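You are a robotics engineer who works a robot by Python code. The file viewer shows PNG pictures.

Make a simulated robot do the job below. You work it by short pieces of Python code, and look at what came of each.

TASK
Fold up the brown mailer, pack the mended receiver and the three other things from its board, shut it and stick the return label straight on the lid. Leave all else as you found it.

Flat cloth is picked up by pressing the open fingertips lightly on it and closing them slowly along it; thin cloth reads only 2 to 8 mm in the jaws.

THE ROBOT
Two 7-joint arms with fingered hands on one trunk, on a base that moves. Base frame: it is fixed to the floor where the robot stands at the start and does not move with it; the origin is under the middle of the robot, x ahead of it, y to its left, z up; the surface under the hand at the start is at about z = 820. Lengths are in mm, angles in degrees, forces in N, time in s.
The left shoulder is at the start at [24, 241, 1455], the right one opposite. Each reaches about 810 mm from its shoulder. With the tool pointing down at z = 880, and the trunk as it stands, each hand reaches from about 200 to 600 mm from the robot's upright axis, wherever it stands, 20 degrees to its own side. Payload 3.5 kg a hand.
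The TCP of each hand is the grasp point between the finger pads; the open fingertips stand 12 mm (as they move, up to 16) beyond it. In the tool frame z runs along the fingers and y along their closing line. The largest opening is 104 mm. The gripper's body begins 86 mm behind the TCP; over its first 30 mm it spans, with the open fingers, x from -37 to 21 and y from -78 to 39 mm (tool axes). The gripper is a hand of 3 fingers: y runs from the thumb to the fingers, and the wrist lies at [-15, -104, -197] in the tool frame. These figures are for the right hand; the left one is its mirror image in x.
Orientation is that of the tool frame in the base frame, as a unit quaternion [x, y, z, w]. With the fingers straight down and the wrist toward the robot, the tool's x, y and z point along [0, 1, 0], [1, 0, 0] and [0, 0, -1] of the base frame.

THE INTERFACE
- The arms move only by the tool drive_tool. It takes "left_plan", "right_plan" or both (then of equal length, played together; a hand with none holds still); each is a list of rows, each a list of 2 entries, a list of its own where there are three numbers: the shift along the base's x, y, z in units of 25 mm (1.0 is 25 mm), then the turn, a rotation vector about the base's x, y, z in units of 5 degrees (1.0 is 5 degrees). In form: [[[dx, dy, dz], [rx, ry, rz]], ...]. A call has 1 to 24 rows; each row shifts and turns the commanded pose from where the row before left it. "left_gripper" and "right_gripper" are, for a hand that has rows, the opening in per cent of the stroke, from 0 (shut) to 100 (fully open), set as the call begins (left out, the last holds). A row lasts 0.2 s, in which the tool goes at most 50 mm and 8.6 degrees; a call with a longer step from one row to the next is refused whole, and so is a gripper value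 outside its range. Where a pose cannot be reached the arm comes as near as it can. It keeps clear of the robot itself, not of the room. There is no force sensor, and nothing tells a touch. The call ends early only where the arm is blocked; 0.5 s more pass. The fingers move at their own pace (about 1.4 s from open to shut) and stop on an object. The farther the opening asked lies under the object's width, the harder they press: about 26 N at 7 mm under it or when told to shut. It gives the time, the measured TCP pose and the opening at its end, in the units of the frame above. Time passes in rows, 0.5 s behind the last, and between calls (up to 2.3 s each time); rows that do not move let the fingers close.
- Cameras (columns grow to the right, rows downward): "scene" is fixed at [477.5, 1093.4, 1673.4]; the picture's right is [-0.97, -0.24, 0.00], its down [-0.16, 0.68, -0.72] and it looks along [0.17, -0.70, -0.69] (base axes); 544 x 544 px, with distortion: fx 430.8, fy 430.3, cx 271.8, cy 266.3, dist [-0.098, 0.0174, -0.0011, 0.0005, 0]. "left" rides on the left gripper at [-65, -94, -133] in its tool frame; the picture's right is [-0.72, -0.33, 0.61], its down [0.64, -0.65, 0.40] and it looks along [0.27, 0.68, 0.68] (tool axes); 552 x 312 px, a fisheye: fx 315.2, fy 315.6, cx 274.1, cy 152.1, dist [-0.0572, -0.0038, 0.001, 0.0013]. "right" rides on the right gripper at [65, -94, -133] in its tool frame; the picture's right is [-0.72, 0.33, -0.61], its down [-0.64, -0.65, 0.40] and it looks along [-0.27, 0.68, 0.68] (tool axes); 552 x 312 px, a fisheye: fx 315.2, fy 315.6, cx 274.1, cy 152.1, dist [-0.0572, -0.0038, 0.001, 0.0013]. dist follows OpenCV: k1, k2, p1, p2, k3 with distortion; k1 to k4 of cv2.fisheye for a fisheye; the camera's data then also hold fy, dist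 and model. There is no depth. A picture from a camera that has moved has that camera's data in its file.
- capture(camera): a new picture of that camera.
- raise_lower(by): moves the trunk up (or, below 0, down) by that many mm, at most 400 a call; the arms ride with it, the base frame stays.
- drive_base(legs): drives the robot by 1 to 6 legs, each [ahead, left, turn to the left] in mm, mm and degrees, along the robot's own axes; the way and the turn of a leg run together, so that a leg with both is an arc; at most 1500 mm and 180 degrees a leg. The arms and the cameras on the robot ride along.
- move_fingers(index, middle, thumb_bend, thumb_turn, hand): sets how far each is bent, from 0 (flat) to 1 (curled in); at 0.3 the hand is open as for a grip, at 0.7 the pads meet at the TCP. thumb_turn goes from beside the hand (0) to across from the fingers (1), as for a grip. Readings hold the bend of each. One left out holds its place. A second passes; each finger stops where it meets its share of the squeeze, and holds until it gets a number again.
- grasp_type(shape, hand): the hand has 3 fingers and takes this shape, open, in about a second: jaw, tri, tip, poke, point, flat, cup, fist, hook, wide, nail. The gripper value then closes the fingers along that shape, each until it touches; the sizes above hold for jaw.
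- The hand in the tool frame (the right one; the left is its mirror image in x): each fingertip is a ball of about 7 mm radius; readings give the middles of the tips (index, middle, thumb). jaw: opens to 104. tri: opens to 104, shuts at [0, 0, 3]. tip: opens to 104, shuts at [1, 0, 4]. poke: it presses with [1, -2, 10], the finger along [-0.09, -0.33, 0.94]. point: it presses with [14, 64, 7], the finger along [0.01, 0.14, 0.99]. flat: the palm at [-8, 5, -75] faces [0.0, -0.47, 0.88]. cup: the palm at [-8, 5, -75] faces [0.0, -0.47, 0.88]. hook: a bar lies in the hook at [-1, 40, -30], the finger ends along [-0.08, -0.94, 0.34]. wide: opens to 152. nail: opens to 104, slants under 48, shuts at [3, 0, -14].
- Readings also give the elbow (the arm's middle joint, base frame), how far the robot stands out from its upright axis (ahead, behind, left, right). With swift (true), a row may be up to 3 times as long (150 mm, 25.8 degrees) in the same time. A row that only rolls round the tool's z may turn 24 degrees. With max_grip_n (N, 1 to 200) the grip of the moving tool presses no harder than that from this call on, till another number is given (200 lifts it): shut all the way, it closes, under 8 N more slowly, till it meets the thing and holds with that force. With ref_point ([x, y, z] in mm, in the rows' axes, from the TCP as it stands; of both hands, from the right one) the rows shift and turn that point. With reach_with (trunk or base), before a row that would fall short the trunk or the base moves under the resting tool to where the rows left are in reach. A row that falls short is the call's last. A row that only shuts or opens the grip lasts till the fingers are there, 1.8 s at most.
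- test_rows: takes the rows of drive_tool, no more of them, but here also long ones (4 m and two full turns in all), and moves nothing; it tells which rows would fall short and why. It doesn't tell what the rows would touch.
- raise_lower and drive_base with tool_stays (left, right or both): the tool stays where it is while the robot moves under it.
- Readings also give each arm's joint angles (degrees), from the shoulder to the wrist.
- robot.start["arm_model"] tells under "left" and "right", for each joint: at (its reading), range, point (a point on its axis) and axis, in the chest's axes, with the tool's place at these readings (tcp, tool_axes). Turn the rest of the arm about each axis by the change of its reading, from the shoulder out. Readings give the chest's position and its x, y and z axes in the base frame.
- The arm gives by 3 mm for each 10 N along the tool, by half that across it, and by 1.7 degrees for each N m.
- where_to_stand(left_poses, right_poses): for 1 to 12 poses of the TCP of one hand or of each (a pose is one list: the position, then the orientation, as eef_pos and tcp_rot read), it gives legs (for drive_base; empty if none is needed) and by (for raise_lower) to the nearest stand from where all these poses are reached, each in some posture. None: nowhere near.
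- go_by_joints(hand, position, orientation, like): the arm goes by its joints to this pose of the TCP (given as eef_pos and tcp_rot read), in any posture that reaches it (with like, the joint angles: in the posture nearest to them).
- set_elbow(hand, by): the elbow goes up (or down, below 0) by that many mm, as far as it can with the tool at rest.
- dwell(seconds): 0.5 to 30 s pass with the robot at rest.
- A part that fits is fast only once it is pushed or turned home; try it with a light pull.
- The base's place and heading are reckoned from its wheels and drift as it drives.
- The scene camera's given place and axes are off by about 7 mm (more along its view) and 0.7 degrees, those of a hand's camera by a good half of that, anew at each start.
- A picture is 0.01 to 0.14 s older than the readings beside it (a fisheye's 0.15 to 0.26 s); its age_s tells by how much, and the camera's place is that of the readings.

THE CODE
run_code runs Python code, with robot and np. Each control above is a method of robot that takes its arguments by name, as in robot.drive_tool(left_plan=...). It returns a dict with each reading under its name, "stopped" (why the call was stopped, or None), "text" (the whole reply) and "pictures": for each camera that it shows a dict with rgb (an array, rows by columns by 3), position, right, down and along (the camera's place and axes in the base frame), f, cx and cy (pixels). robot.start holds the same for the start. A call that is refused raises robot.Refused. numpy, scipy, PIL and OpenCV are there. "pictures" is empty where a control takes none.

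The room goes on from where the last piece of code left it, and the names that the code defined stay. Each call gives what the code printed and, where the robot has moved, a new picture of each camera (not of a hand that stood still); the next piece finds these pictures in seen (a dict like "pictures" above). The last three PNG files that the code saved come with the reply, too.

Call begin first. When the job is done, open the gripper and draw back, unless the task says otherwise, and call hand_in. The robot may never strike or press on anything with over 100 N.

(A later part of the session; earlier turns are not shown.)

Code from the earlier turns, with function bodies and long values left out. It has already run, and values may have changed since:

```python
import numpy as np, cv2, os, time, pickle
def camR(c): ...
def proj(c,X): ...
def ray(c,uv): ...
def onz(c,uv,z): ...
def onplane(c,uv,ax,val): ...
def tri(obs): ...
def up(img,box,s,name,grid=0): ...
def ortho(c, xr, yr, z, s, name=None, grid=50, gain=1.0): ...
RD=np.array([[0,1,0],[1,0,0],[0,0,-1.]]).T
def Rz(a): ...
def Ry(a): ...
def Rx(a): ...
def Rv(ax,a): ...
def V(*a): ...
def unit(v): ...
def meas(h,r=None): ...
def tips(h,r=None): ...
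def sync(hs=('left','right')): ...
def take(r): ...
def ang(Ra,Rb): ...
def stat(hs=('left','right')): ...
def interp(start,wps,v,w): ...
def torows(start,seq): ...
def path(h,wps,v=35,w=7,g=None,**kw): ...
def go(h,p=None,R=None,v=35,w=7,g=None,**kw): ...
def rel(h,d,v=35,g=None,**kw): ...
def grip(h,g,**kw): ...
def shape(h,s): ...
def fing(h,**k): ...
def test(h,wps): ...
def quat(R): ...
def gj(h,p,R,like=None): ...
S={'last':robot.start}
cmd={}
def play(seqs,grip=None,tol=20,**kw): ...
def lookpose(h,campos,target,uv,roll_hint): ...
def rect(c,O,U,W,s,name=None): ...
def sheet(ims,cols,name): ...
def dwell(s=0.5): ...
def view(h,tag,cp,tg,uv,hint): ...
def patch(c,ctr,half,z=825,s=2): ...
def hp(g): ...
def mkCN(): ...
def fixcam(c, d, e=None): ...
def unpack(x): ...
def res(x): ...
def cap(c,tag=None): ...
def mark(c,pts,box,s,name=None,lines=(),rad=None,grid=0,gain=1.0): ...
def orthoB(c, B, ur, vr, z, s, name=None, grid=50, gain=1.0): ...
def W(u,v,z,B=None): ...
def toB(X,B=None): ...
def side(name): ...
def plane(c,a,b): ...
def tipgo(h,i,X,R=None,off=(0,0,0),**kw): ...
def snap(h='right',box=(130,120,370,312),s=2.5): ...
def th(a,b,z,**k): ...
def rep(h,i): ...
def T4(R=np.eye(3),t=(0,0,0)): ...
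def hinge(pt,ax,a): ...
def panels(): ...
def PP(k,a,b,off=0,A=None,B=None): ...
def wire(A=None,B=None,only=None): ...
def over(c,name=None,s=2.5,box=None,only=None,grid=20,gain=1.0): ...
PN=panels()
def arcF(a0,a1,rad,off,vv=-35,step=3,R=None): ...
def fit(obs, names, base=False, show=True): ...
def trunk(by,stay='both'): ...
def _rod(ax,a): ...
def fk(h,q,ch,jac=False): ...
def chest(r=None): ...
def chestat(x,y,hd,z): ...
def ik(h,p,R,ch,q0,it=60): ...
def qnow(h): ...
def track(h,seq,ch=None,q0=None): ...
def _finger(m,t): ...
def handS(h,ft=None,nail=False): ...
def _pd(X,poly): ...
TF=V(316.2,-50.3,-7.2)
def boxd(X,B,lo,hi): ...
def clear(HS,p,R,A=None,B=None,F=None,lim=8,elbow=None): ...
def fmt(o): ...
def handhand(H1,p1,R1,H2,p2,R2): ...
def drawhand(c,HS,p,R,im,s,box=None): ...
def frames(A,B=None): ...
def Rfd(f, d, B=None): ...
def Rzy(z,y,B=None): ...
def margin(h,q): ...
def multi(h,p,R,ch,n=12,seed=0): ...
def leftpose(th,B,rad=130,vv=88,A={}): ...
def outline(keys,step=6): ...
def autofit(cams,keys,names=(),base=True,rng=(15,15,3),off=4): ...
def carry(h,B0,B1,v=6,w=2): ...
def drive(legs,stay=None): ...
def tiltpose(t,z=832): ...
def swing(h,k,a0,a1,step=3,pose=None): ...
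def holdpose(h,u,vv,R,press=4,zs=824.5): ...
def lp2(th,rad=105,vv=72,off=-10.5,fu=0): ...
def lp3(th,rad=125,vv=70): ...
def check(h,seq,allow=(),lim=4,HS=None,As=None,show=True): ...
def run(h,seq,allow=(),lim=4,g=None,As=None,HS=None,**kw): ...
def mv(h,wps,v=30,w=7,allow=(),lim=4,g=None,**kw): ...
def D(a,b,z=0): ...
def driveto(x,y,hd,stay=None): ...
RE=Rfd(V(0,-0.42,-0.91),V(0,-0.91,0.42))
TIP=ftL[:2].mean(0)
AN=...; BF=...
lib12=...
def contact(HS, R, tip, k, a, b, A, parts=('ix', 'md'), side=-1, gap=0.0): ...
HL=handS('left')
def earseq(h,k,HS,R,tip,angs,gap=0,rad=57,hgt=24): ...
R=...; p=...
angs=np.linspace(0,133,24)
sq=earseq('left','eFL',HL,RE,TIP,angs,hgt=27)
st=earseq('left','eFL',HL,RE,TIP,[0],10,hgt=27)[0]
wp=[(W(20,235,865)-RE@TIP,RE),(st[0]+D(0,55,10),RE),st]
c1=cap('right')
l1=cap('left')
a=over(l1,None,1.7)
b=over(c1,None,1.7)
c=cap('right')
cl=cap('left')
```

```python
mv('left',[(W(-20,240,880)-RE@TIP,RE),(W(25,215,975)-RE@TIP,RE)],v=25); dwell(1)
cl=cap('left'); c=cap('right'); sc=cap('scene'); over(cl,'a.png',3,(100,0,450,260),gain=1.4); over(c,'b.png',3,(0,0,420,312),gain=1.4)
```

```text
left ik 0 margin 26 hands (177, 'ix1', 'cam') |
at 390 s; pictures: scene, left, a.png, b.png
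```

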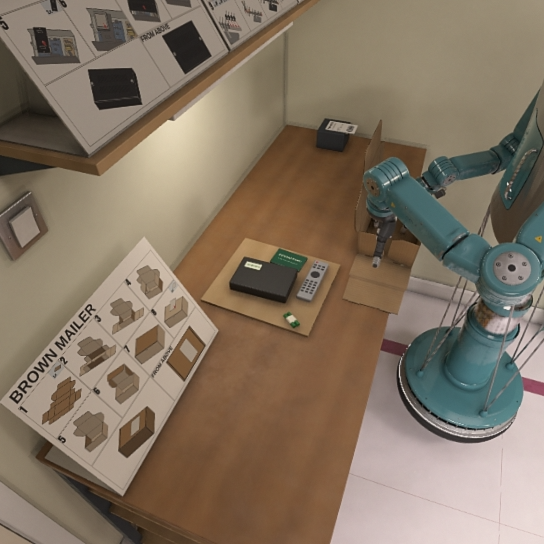

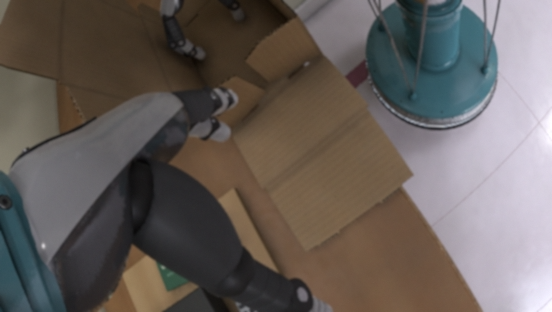

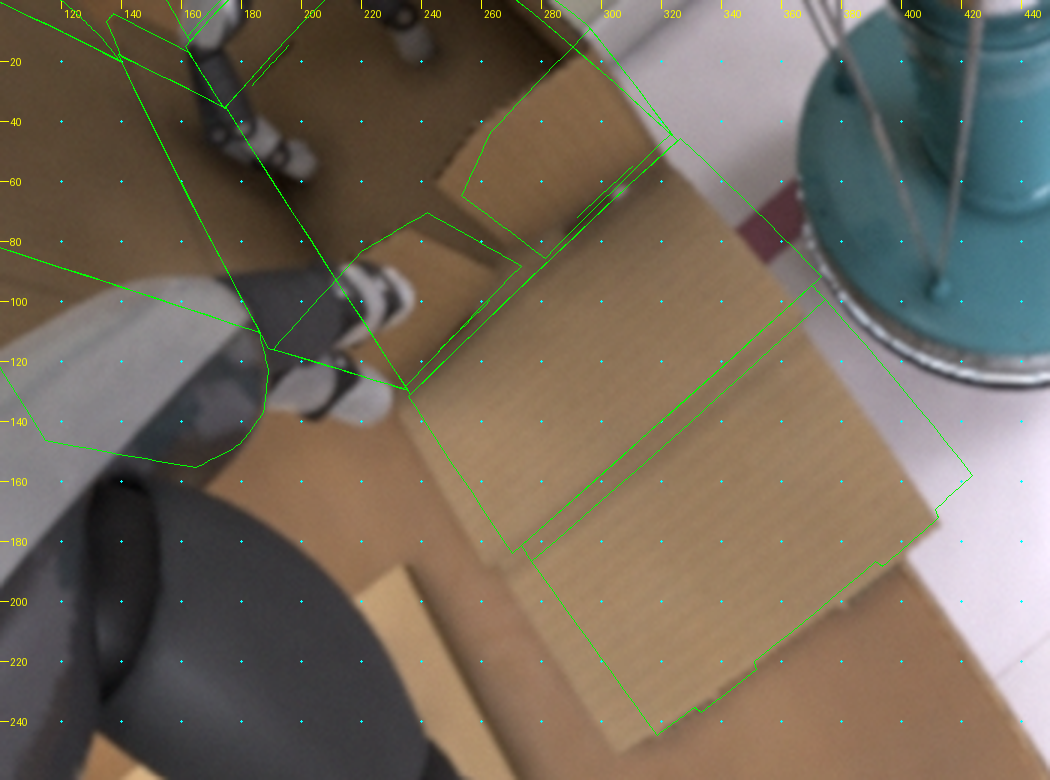

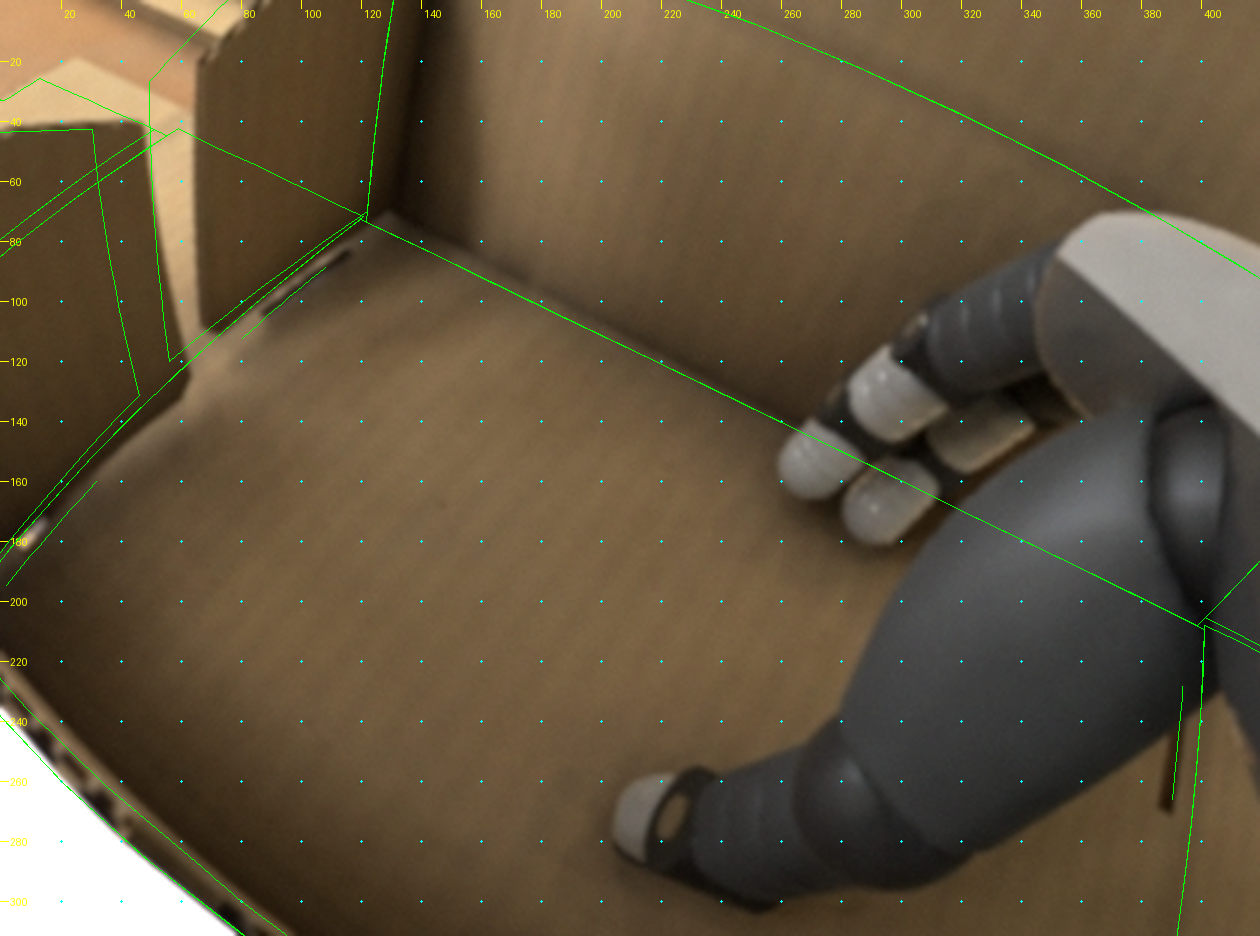

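```python
obs=[(cl,(306.2,251.2),'iL',74,304),(cl,(413.5,173.8),'iL',-74,304),(cl,(261.8,188.5),'oL',81,211),(cl,(245.2,60.5),'eFL',-150,196),(cl,(276.2,82.8),'eFL',-83,196),(cl,(235.5,76.2),'eBL',150,196),(cl,(266.8,89.5),'eBL',83,196),(cl,(296.8,15.2),'eFL',-165,121),
(c,(47.8,40.5),'eFL',-150,196),(c,(62.8,131.8),'eFL',-83,196),(c,(65.2,21.2),'eBL',150,196),(c,(66.2,111.2),'eBL',83,196),(c,(387.8,269.5),'base',26,-117.5),(c,(25,18.5),'iL',74,304)]
AN,BF=fit(obs,['B','F','eFL','eBL'],True)
print(toB(PP('eFL',-150,196)),toB(PP('eFL',-83,196)),toB(PP('eBL',150,196)),toB(PP('eBL',83,196)),toB(V(*BF[:2],0),TF))
sheet([over(cl,None,2.5,(100,0,450,260),gain=1.4),over(c,None,2.5,(0,0,300,260),gain=1.4)],2,'a.png')
```

```text
{'B': 86.0, 'F': 88.7, 'eFL': 99.1, 'eBL': 93.7} [366.3  37.3  -8. ] res [0.9 1.5 0.8 1.2 4.3 2.2 1.5 1.5 0.7 1.1 2.  2.  1.1 1.1]
[ -7.  109.1 896.1] [ -5.5 109.1 829.2] [  9.8 116.1 899.6] [  5.1 116.1 832.7] [38.7 93.2  0. ]
at 390 s; pictures: a.png
```

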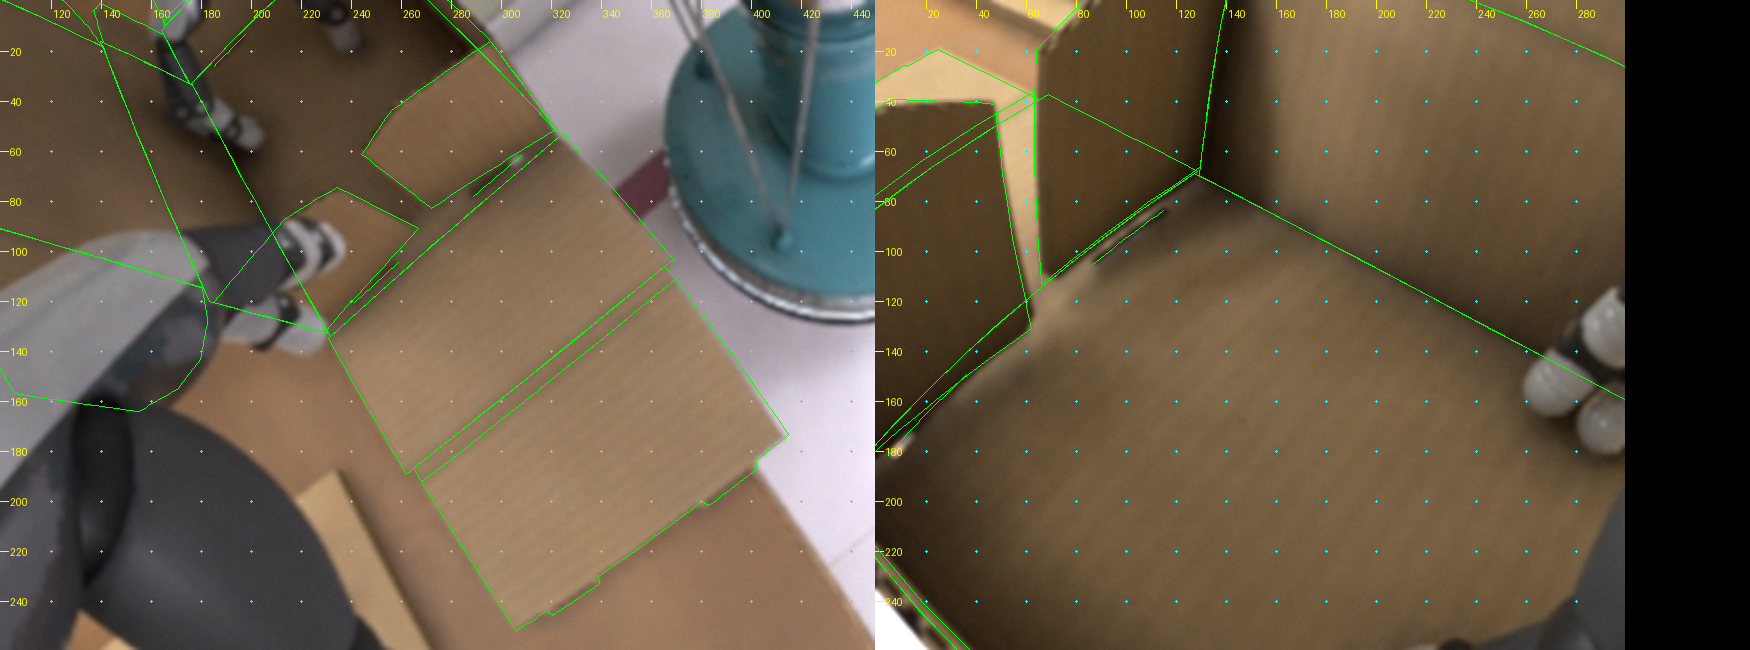

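```python
def earback(h,k,HS,R,tip,a1,rad=50,hgt=55):
    su=1 if k[1]=='B' else -1; sv=1 if k[2]=='L' else -1; a0=AN[k]
    f=lambda a,g=0:contact(HS,R,tip,k,su*(79.5+hgt),sv*(121+rad),dict(AN,**{k:a}),side=1,gap=g)
    st=f(a0,8); angs=np.linspace(a0,a1,6); sq=[f(a) for a in angs]
    mv(h,[(st[0]+V(0,0,65),R),st],v=20,lim=3)
    run(h,sq,allow=(k,),As=[{k:a} for a in angs],lim=2); dwell(0.6); AN[k]=a1+6
    path(h,[st,(st[0]+V(0,0,65),R)],v=15)
RE2=Rfd(V(0,-0.15,-0.99),V(0,-0.99,0.15))
RE=Rfd(V(0,-0.42,-0.91),V(0,-0.91,0.42))
earback('left','eFL',HL,RE2,TIP,82)
cl=cap('left'); c=cap('right'); sheet([over(cl,None,2.5,(100,0,450,260),gain=1.4),over(c,None,2.5,(0,0,300,260),gain=1.4)],2,'a.png'); stat('left')
```

```text
left ik 0 margin 16 hands (75, 'ix1', 'cam') | md2/eFL:7 md3/eFL:8 md1/eFL:11
left ik 0 margin 22 hands (97, 'ix1', 'cam') | md2/eFL:-1 md3/eFL:-0 md1/eFL:6
left p [355.9 214.4 989.3] err [0.7 2.8 0.7] a 0.3 w 139.1 fingers q [52, 34, -63, 115, 60, -103, -22] elb [277, 440, 1156]
at 396 s; pictures: scene, left, a.png
```

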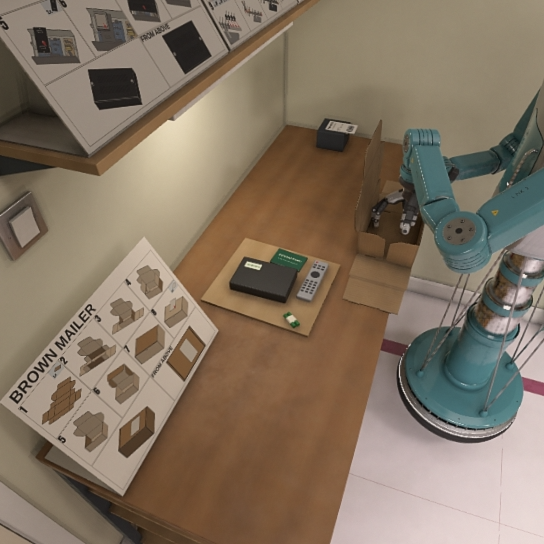

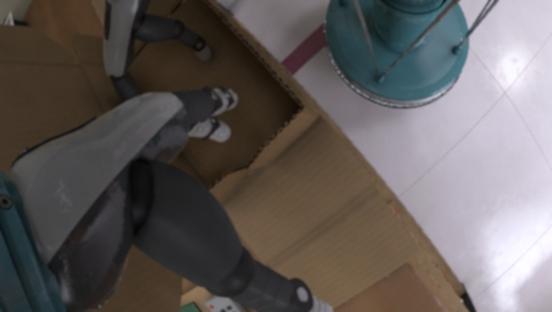

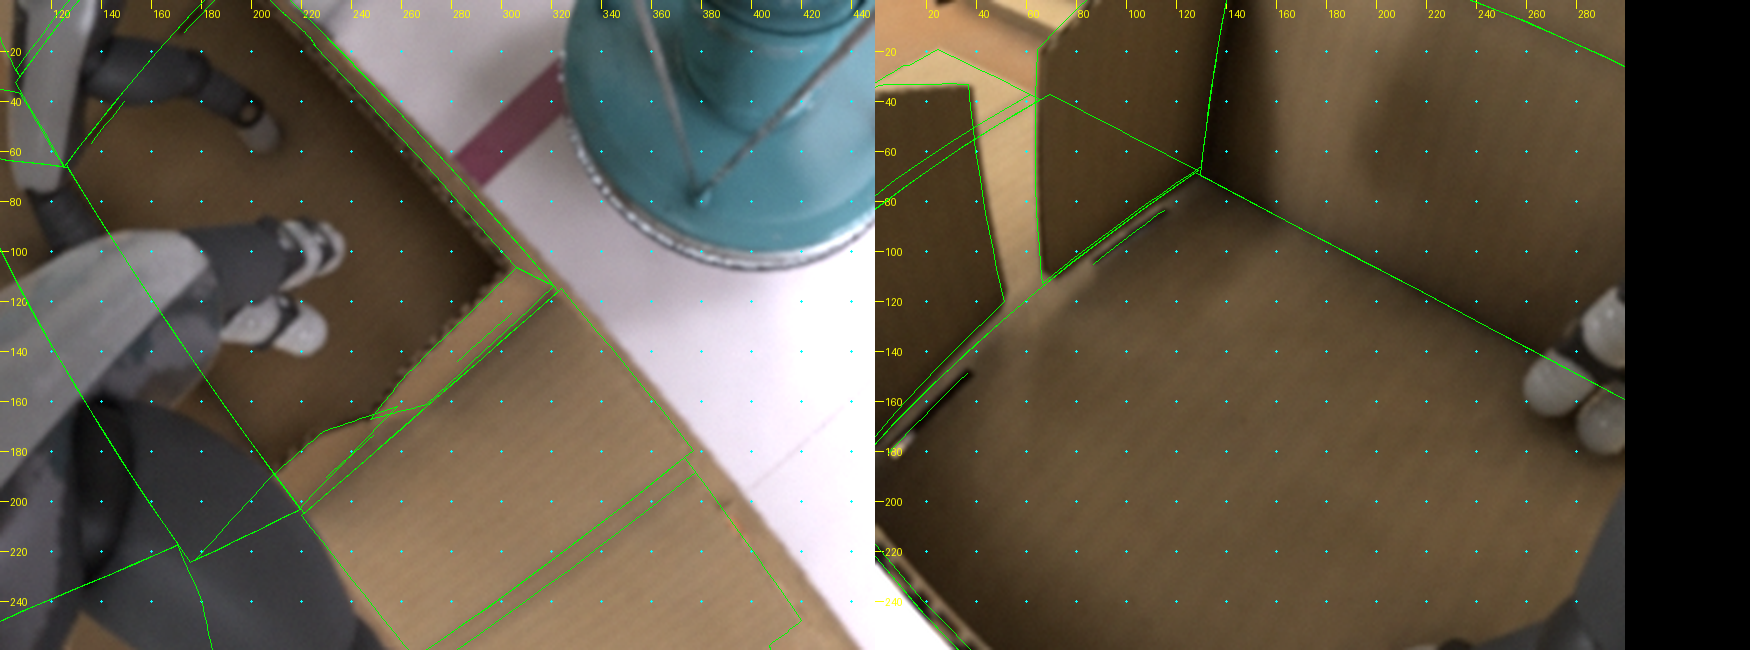

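```python
AN['eFL']=89
RE3=Rfd(V(0.18,-0.15,-0.97),V(0,-0.99,0.15))
earback('left','eBL',HL,RE3,TIP,82,rad=52)
cl=cap('left'); c=cap('right'); sheet([over(cl,None,2.5,(100,0,450,260),gain=1.4),over(c,None,2.5,(0,0,300,260),gain=1.4)],2,'a.png'); stat('left')
```

```text
left ik 0 margin 15 hands (86, 'ix1', 'cam') | md2/eBL:10 md3/eBL:11
left ik 0 margin 27 hands (109, 'ix2', 'ix2') | md2/eBL:-1 md3/eBL:-1 md1/eBL:6
left p [412.1 206.3 990. ] err [0.2 0.3 0.4] a 0.2 w 139.1 fingers q [54, 33, -63, 111, 51, -98, -25] elb [280, 438, 1161]
at 403 s; pictures: scene, left, a.png
```

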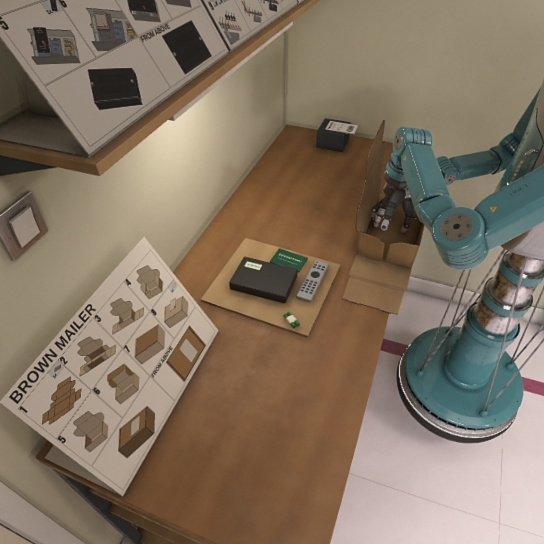

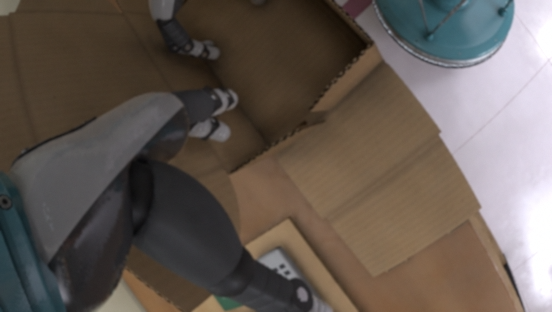

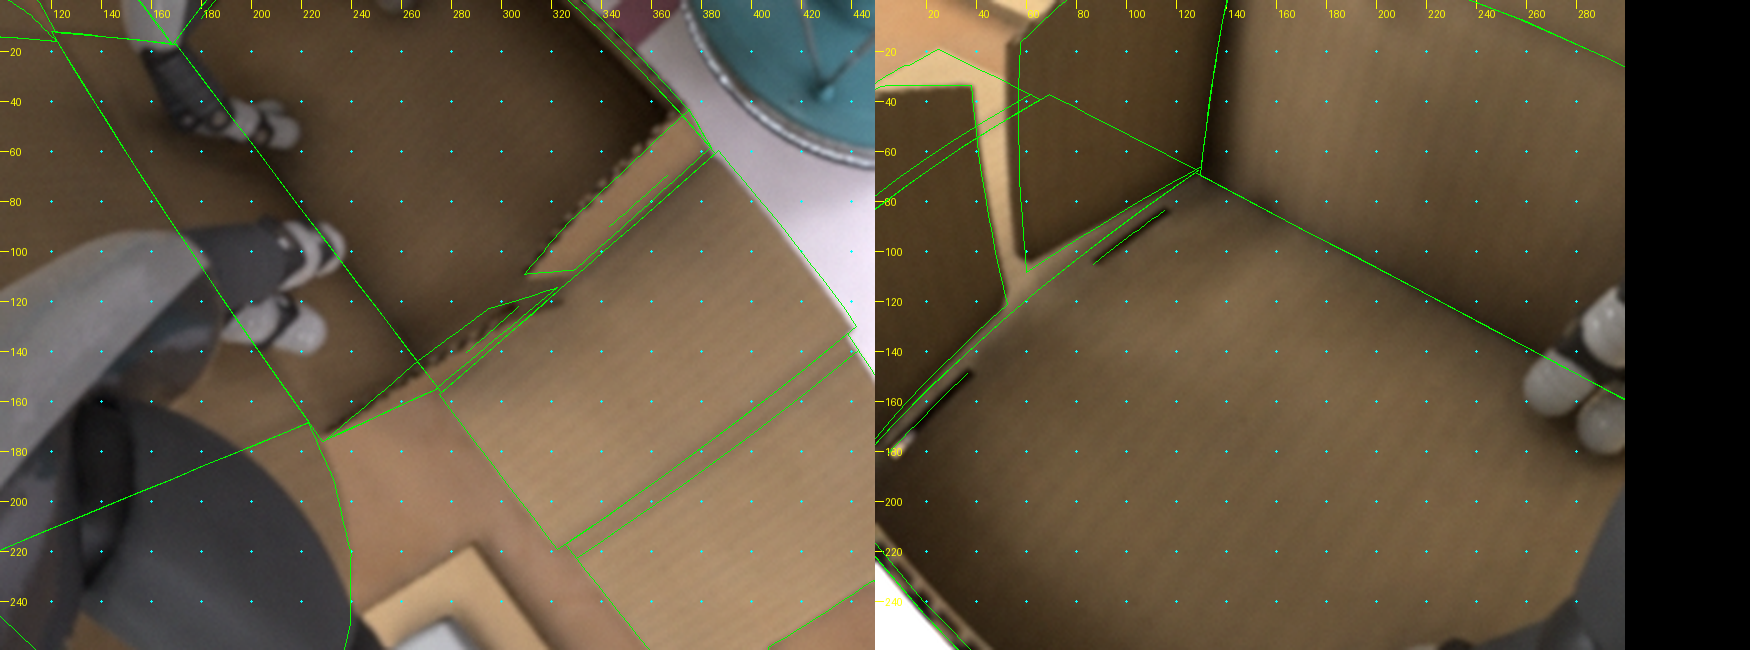

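```python
AN.update(eBL=85.5,B=87.3)
RN=Rzy(V(0,0,-1),V(0,-1,0))
mv('left',[(W(0,290,980),RN)],v=30)
shape('left','nail'); grip('left',30); fing('left',index=0.95); dwell(0.5); THL=np.array(S['last']['left_fingertips'][2]); print(S['last']['left_fingertips'])
HN=handS('left',nail=True)
mv('left',[(W(0,322,870)-RN@THL,RN)],HS=HN) if False else run('left',interp(cmd['left'],[(W(0,322,860)-RN@THL,RN)],25,7),HS=HN)
dwell(); cl=cap('left'); over(cl,'a.png',2.5); stat('left')
```

```text
left ik 0 margin 24 hands (125, 'ix1', 'cam') | 
[[-4.3, -11.3, -48.9], [9.0, -4.0, -47.2], [-0.5, -23.7, -14.9]]
left ik 0 margin 43 hands (257, 'ix1', 'cam') | 
left p [406.8 335.6 846. ] err [-1.5  3.   0.9] a 0.3 w 21.6 fingers q [29, 50, -45, 78, 96, -66, -88] elb [188, 522, 1142]
at 411 s; pictures: scene, left, a.png
```

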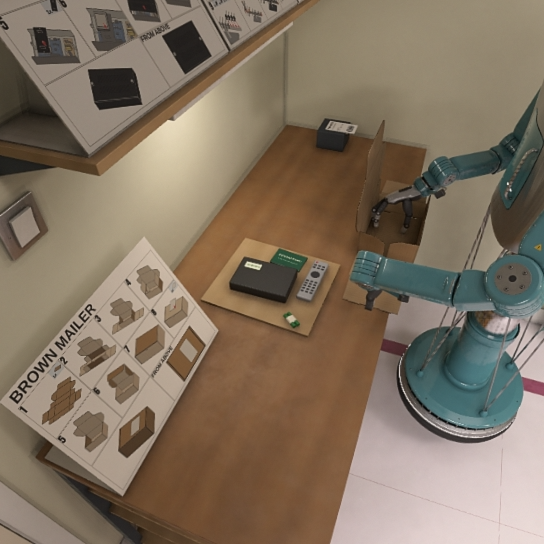

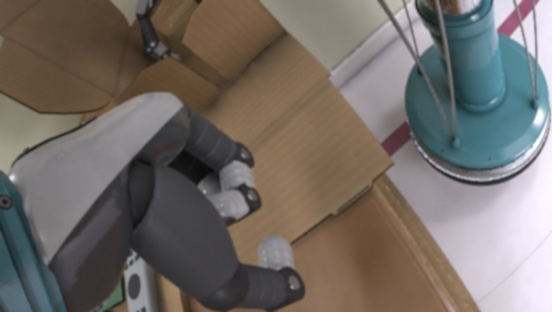

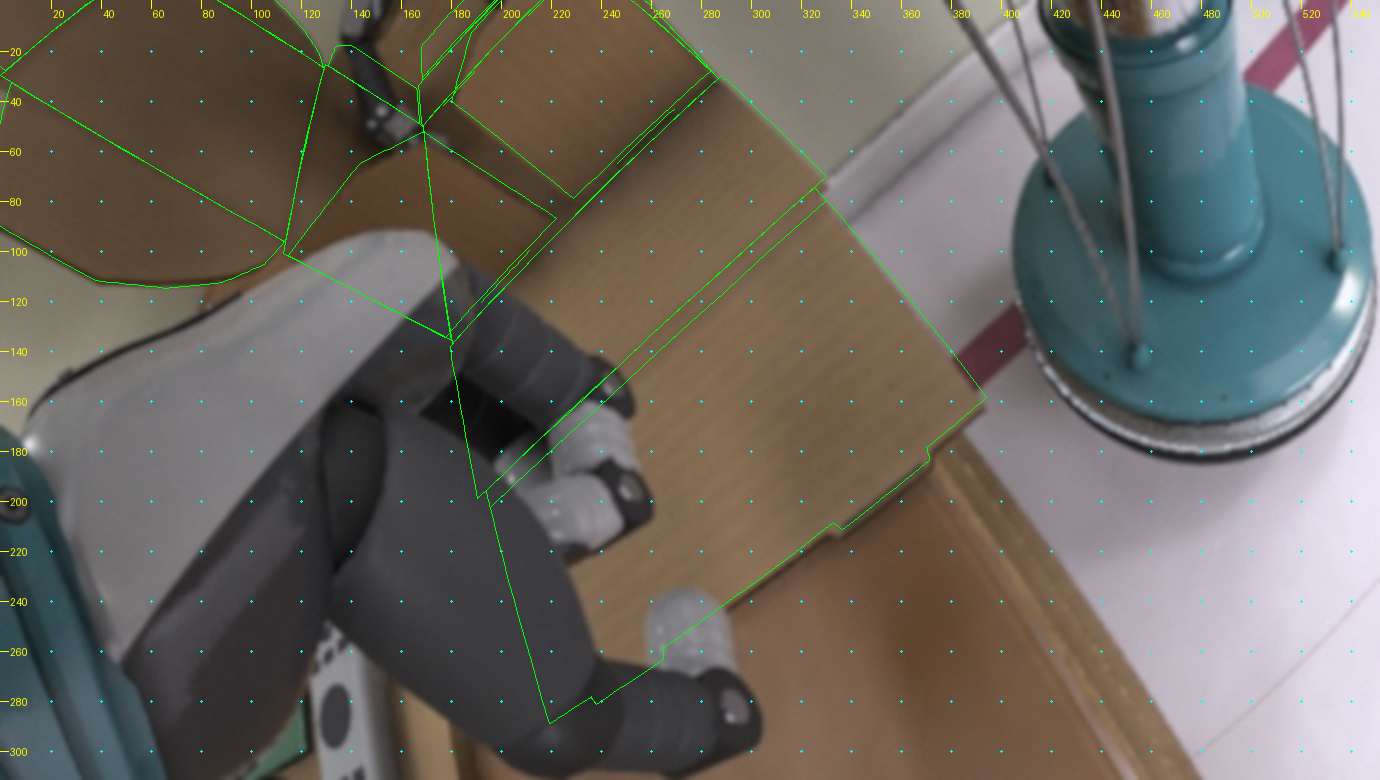

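```python
def retrim(h,n=3):
    e=[]
    for i in range(n):
        rel(h,[0,0,4*(1 if i%2==0 else -1)]); e.append(meas(h)[0]-cmd[h][0])
    cmd[h]=(cmd[h][0]+np.mean(e,0),cmd[h][1]); print('trim',np.mean(e,0))
retrim('left')
def sideA(n,al,ph): return {'o'+n:al,'s'+n:ph/2,'i'+n:ph/2}
def nailpose(n,al,R,TH,rad=2.0,off=1.0):
    s=1 if n=='L' else -1; ph=np.interp(al,[0,4,20,75,90],[0,8,27,40,42]); A=dict(AN,**sideA(n,al,ph))
    return PP('i'+n,0,s*(304+rad),np.interp(al,[0,6,20,60],[3.5,3,off,-3]),A)-R@TH,R
go('left',W(0,320,827)-RN@THL,v=6); rep('left',2)
go('left',W(0,306,827)-RN@THL,v=3); rep('left',2); ims=[]
c0=cap('left'); ims.append(over(c0,None,2.2,(150,100,430,312),grid=0))
play({'left':[nailpose('L',a,RN,THL) for a in np.linspace(0,5,9)[1:]]}); rep('left',2); AN.update(sideA('L',5,9)); ims.append(over(cap('left'),None,2.2,(150,100,430,312),grid=0))
play({'left':[nailpose('L',a,RN,THL) for a in np.linspace(5,15,9)[1:]]}); rep('left',2); AN.update(sideA('L',15,21)); ims.append(over(cap('left'),None,2.2,(150,100,430,312),grid=0))
sheet(ims,3,'a.png')
```

```text
trim [-0.6  1.7  0.7]
left err [ 3.  -0.3  0. ] tip [  1.5 320.6 826.6] [-2.1, -24.1, -14.6]
left err [2.8 2.2 0.5] tip [  1.4 309.3 827.5] [-1.5, -24.5, -14.8]
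left err [ 1.4  3.5 -1.9] tip [ -0.5 308.  853.8] [-1.9, -25.9, -13.2]
left err [ 1.4 -0.7 -2.2] tip [  0.2 284.6 900.7] [-1.8, -24.2, -15.1]
at 420 s; pictures: scene, left, a.png
```

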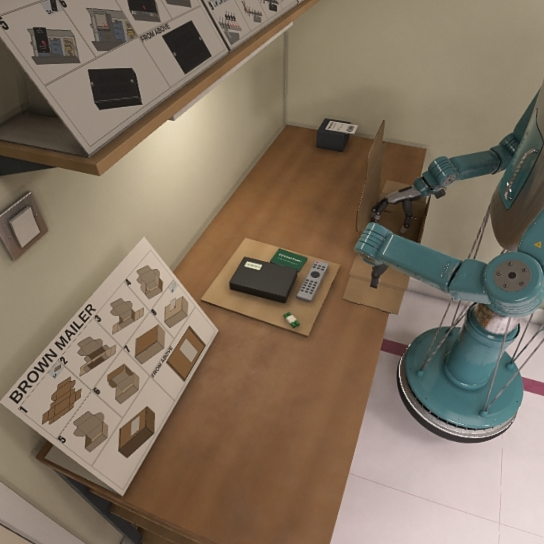

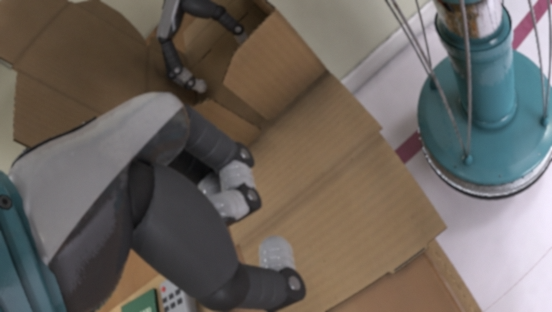

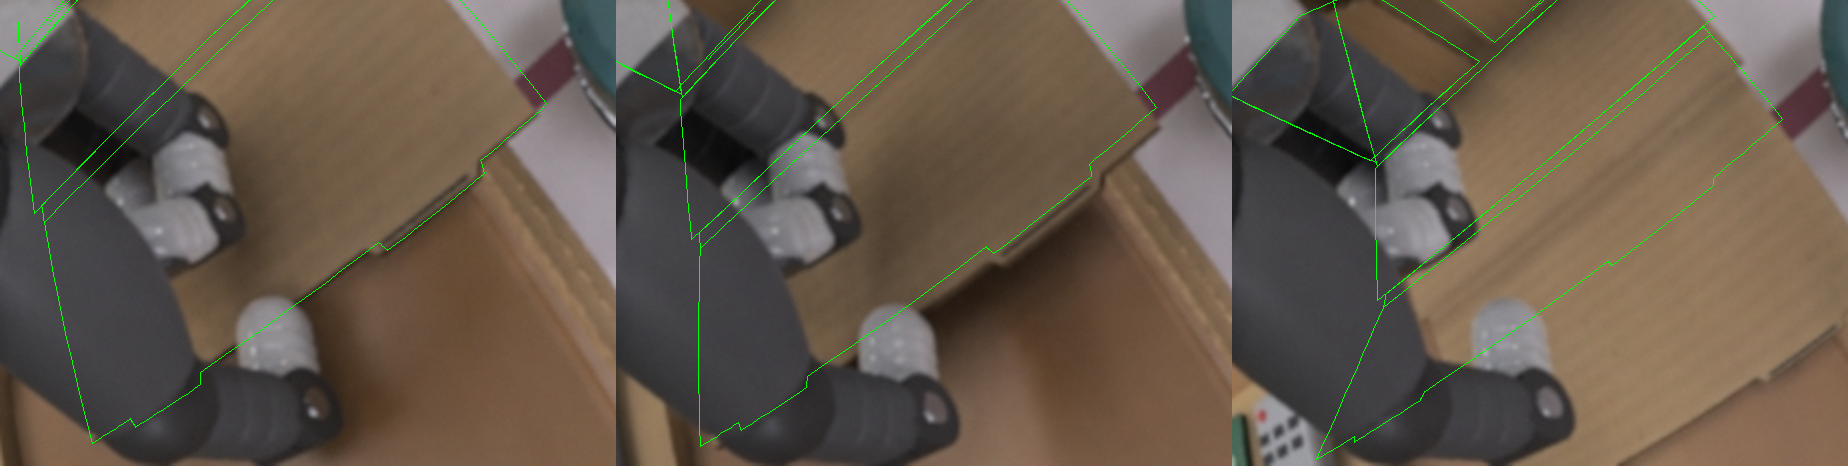

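```python
AN.update(sideA('L',0,0)); THL=np.array(S['last']['left_fingertips'][2]); THL[0]=-1
path('left',[(W(0,325,890)-RN@THL,RN),(W(0,325,850)-RN@THL,RN)],v=20); dwell(); cl=cap('left'); ims=[over(cl,None,2.2,(150,100,430,312),grid=0)]
def nailpose(n,ph,R,TH,rad=2.0):
    s=1 if n=='L' else -1; A=dict(AN,**sideA(n,0,ph))
    return PP('i'+n,0,s*(304+rad),np.interp(ph,[0,6,20,60,100],[3.5,3.5,3,-1,-6]),A)-R@TH,R
go('left',W(0,320,827)-RN@THL,v=6)
go('left',W(0,305.5,827)-RN@THL,v=3); rep('left',2)
play({'left':[nailpose('L',a,RN,THL,1.5) for a in np.linspace(0,20,12)[1:]]}); rep('left',2); AN.update(sideA('L',0,20)); ims.append(over(cap('left'),None,2.2,(150,100,430,312),grid=0))
play({'left':[nailpose('L',a,RN,THL,1.5) for a in np.linspace(20,45,9)[1:]]}); rep('left',2); AN.update(sideA('L',0,45)); ims.append(over(cap('left'),None,2.2,(150,100,430,312),grid=0))
sheet(ims,3,'a.png')
```

```text
left err [2.2 3.4 0.4] tip [  1.4 310.2 827.8] [-1.3, -25.3, -15.4]
left err [ 2.2  4.8 -3.4] tip [  0.8 305.1 852.2] [-1.8, -25.2, -12.8]
left err [1.7 4.5 0.9] tip [ -0.8 285.  888.3] [-2.7, -25.4, -13.8]
at 429 s; pictures: scene, left, a.png
```

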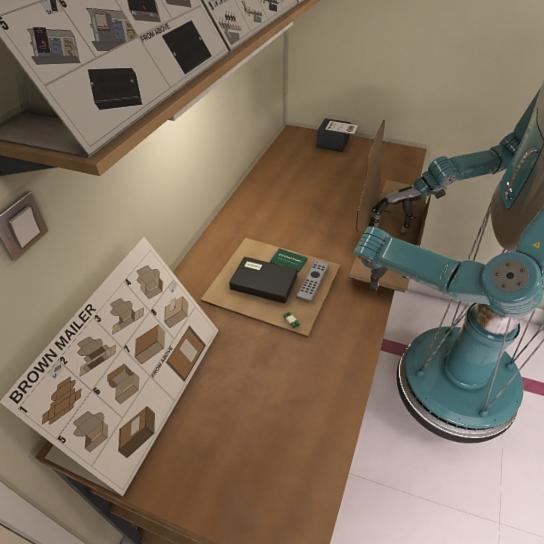

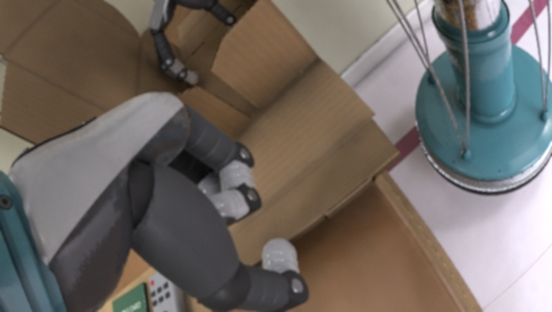

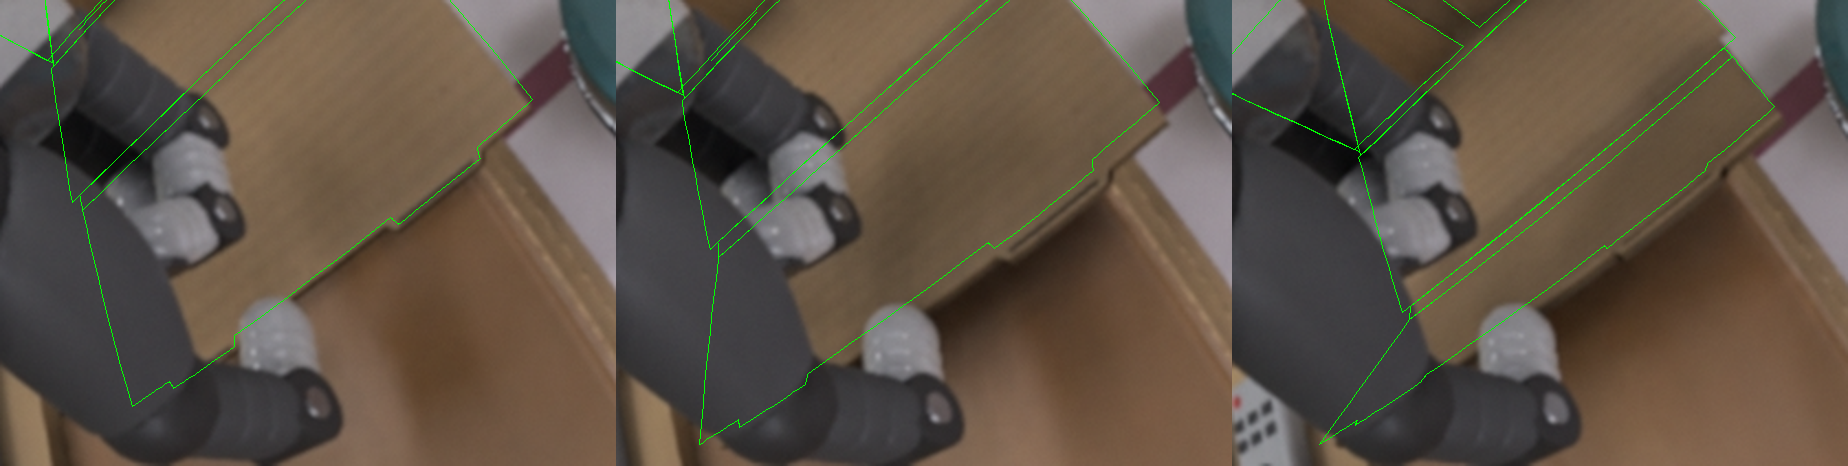

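```python
ims=[]
play({'left':[nailpose('L',a,RN,THL,np.interp(a,[45,105],[1.5,0])) for a in np.linspace(45,105,18)[1:]]}); rep('left',2); AN.update(sideA('L',0,103)); ims.append(over(cap('left'),None,1.7,grid=20))
path('left',[(cmd['left'][0]+D(0,25,8),RN),(cmd['left'][0]+D(0,100,5),RN)],v=8); dwell(1)
AN.update(sideA('L',0,48)); cl=cap('left'); ims.append(over(cl,None,1.7,grid=20)); sheet(ims,2,'a.png')
```

```text
left err [1.7 1.5 1.2] tip [  0.8 201.4 915.2] [-1.7, -24.2, -15.2]
at 437 s; pictures: scene, left, a.png
```

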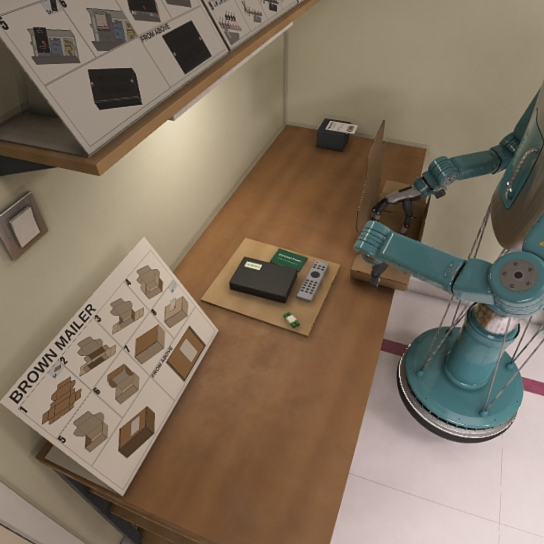

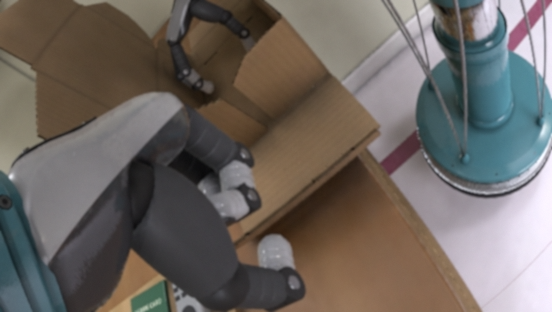

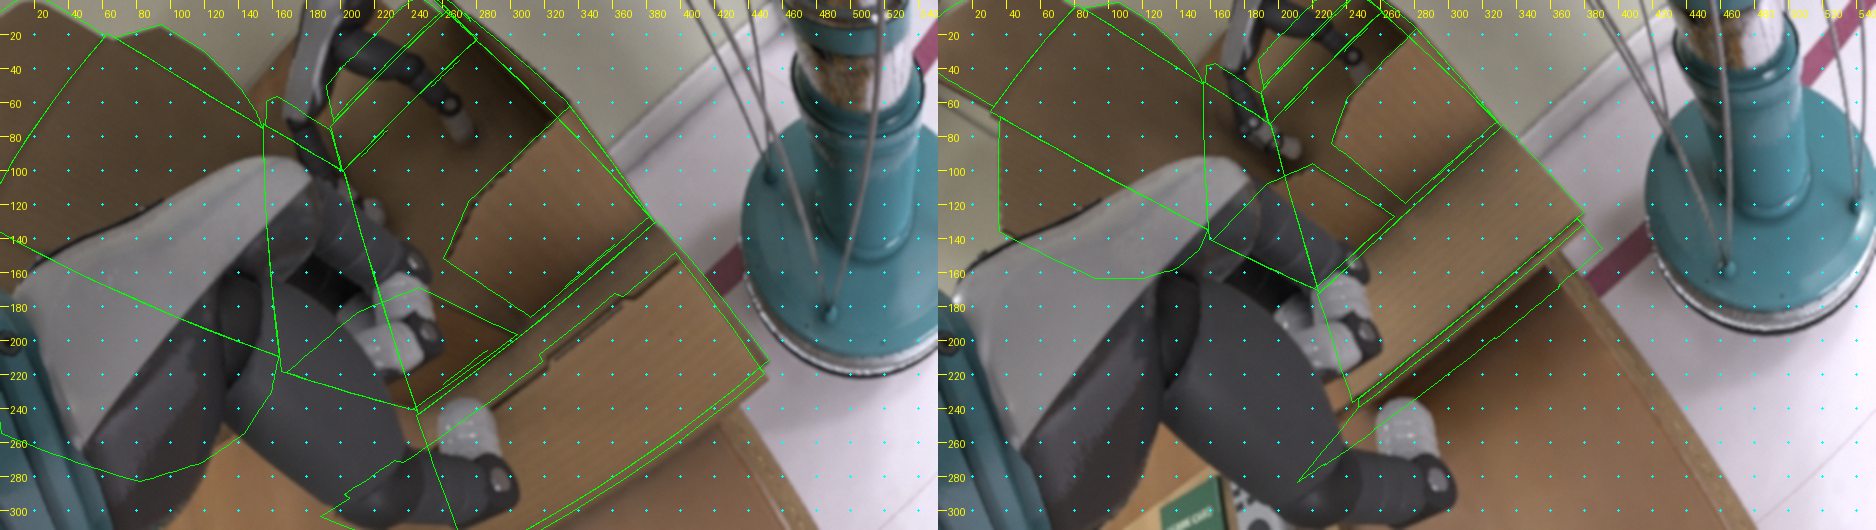

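```python
AN.update(sideA('L',0,55))
rel('left',D(0,40,50)); shape('left','jaw'); grip('left',100); fing('left',thumb_bend=0.1,thumb_turn=0.25); dwell(1); print(S['last']['left_fingertips'])
HL=handS('left'); TIP=np.array(S['last']['left_fingertips'])[:2].mean(0)
def Rside(n,psi):
    s=1 if n=='L' else -1; a=np.radians(psi); return Rzy(V(0,-s*np.sin(a),-np.cos(a)),V(0,-s,0))
def sidepose(n,HS,tip,al,ph,rho,psi,gap=0,uu=0):
    s=1 if n=='L' else -1; return contact(HS,Rside(n,psi),tip,'i'+n,uu,s*(219+rho),dict(AN,**sideA(n,al,ph)),gap=gap)
als=np.linspace(0,91,28); par=[(a,np.interp(a,[0,25,90],[55,66,74]),np.interp(a,[0,20,90],[30,26,28]),np.interp(a,[0,15,80],[30,30,5])) for a in als]
sq=[sidepose('L',HL,TIP,*x) for x in par]
for x,(p,R) in list(zip(par,sq))[::3]: print(np.round(x),toB(p+R@TIP),fmt(clear(HL,p,R,dict(AN,**sideA('L',x[0],x[1])),lim=10)))
check('left',sq,As=[sideA('L',x[0],x[1]) for x in par])
```

```text
[[-6.1, 57.6, 2.7], [10.7, 59.0, 3.3], [-77.8, -66.9, -35.0]]
[ 0. 55. 30. 30.] [  0.  248.8 842.8] md1/iL:0 md2/iL:0 md3/iL:1 ix1/iL:1 ix2/iL:1 ix3/iL:2 th2/table:8 th3/table:10
[10. 59. 28. 30.] [ -0.  236.3 866.7] md2/iL:-0 md3/iL:0 ix2/iL:1 ix3/iL:2 md1/iL:6 ix1/iL:7
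[20. 64. 26. 28.] [  0.  223.6 885.4] md3/iL:0 ix3/iL:2 md2/iL:2 ix2/iL:4
[30. 67. 26. 24.] [ -0.  209.7 902.7] md3/iL:0 ix3/iL:2 md2/iL:5 ix2/iL:7
[40. 68. 27. 20.] [  0.  193.8 917. ] md3/iL:0 ix3/iL:2 md2/iL:7 ix2/iL:9
[51. 69. 27. 16.] [  0.  175.5 928.1] md3/iL:0 ix3/iL:2 md2/iL:9
[61. 70. 27. 12.] [  0.  155.2 935.3] md3/iL:-0 ix3/iL:1
[71. 72. 27.  9.] [  0.  134.3 938.9] md3/iL:-0 ix3/iL:1
[81. 73. 28.  5.] [  0.  113.2 938.7] md3/iL:-0 ix3/iL:1
[91. 74. 28.  5.] [  0.   92.6 934.6] md3/iL:0 ix3/iL:1
left ik 3 margin 9 hands (112, 'ix2', 'cam') | md3/iL:-0 md2/iL:-0 md1/iL:0 ix3/iL:1 ix1/iL:1 ix2/iL:1 th2/table:8 th3/table:10
at 441 s; pictures: scene, left
```

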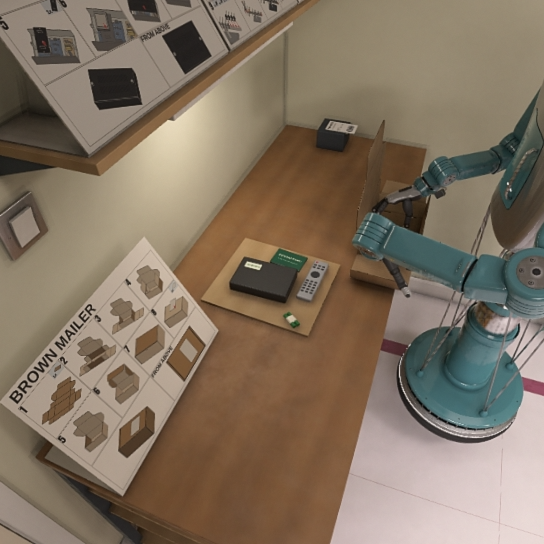

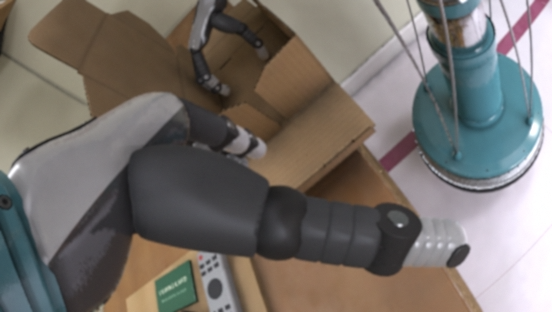

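```python
def trunk2(by,press=None):
    keep=dict(cmd); pm={h:meas(h)[0] for h in cmd}; trunk(by); stat()
    for h in (press or []): go(h,*keep[h],v=4); stat(h)
trunk2(-45,['right'])
st=(sq[0][0]+D(0,45,0),sq[0][1])
mv('left',[(st[0]+D(0,10,60),st[1]),st],v=20,lim=3); retrim('left',2)
go('left',*sq[0],v=8)
play({'left':sq[1:14]}); AN.update(sideA('L',*par[13][:2])); stat()
cl=cap('left'); c=cap('right'); sc=cap('scene'); sheet([over(cl,None,1.7,gain=1.2),over(c,None,1.7,gain=1.3)],2,'a.png'); over(sc,'b.png',4,(320,150,480,330))
```

```text
trunk [11.0, 82.8, 1278.5] None []
left p [411.5 348.7 952.6] err [0. 0. 0.] a 0.0 w 141.6 fingers q [37, 65, -40, 98, 104, -75, -73] elb [188, 569, 1171]
right p [376.6  13.1 836.5] err [0. 0. 0.] a 0.0 w 69.2 jaw q [8, 16, -42, 110, 0, -58, 53] elb [31, -228, 985]
right p [374.9  12.  836.4] err [ 2.1 -0.7  5.5] a 0.3 w 68.3 jaw q [8, 17, -42, 110, 0, -58, 53] elb [28, -228, 986]
left ik 0 margin 18 hands (268, 'ix2', 'cam') | 
trim [ 0.5  0.  -0.5]
left p [397.1 280.2 904.6] err [-0.9  0.9 -0.4] a 0.4 w 143.1 fingers q [28, 56, -38, 90, 115, -68, -86] elb [183, 546, 1114]
right p [374.7  12.3 836.4] err [ 1.9 -0.4  5.5] a 0.3 w 68.3 jaw q [8, 17, -42, 110, 0, -58, 53] elb [30, -229, 981]
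at 452 s; pictures: scene, left, a.png, b.png
```

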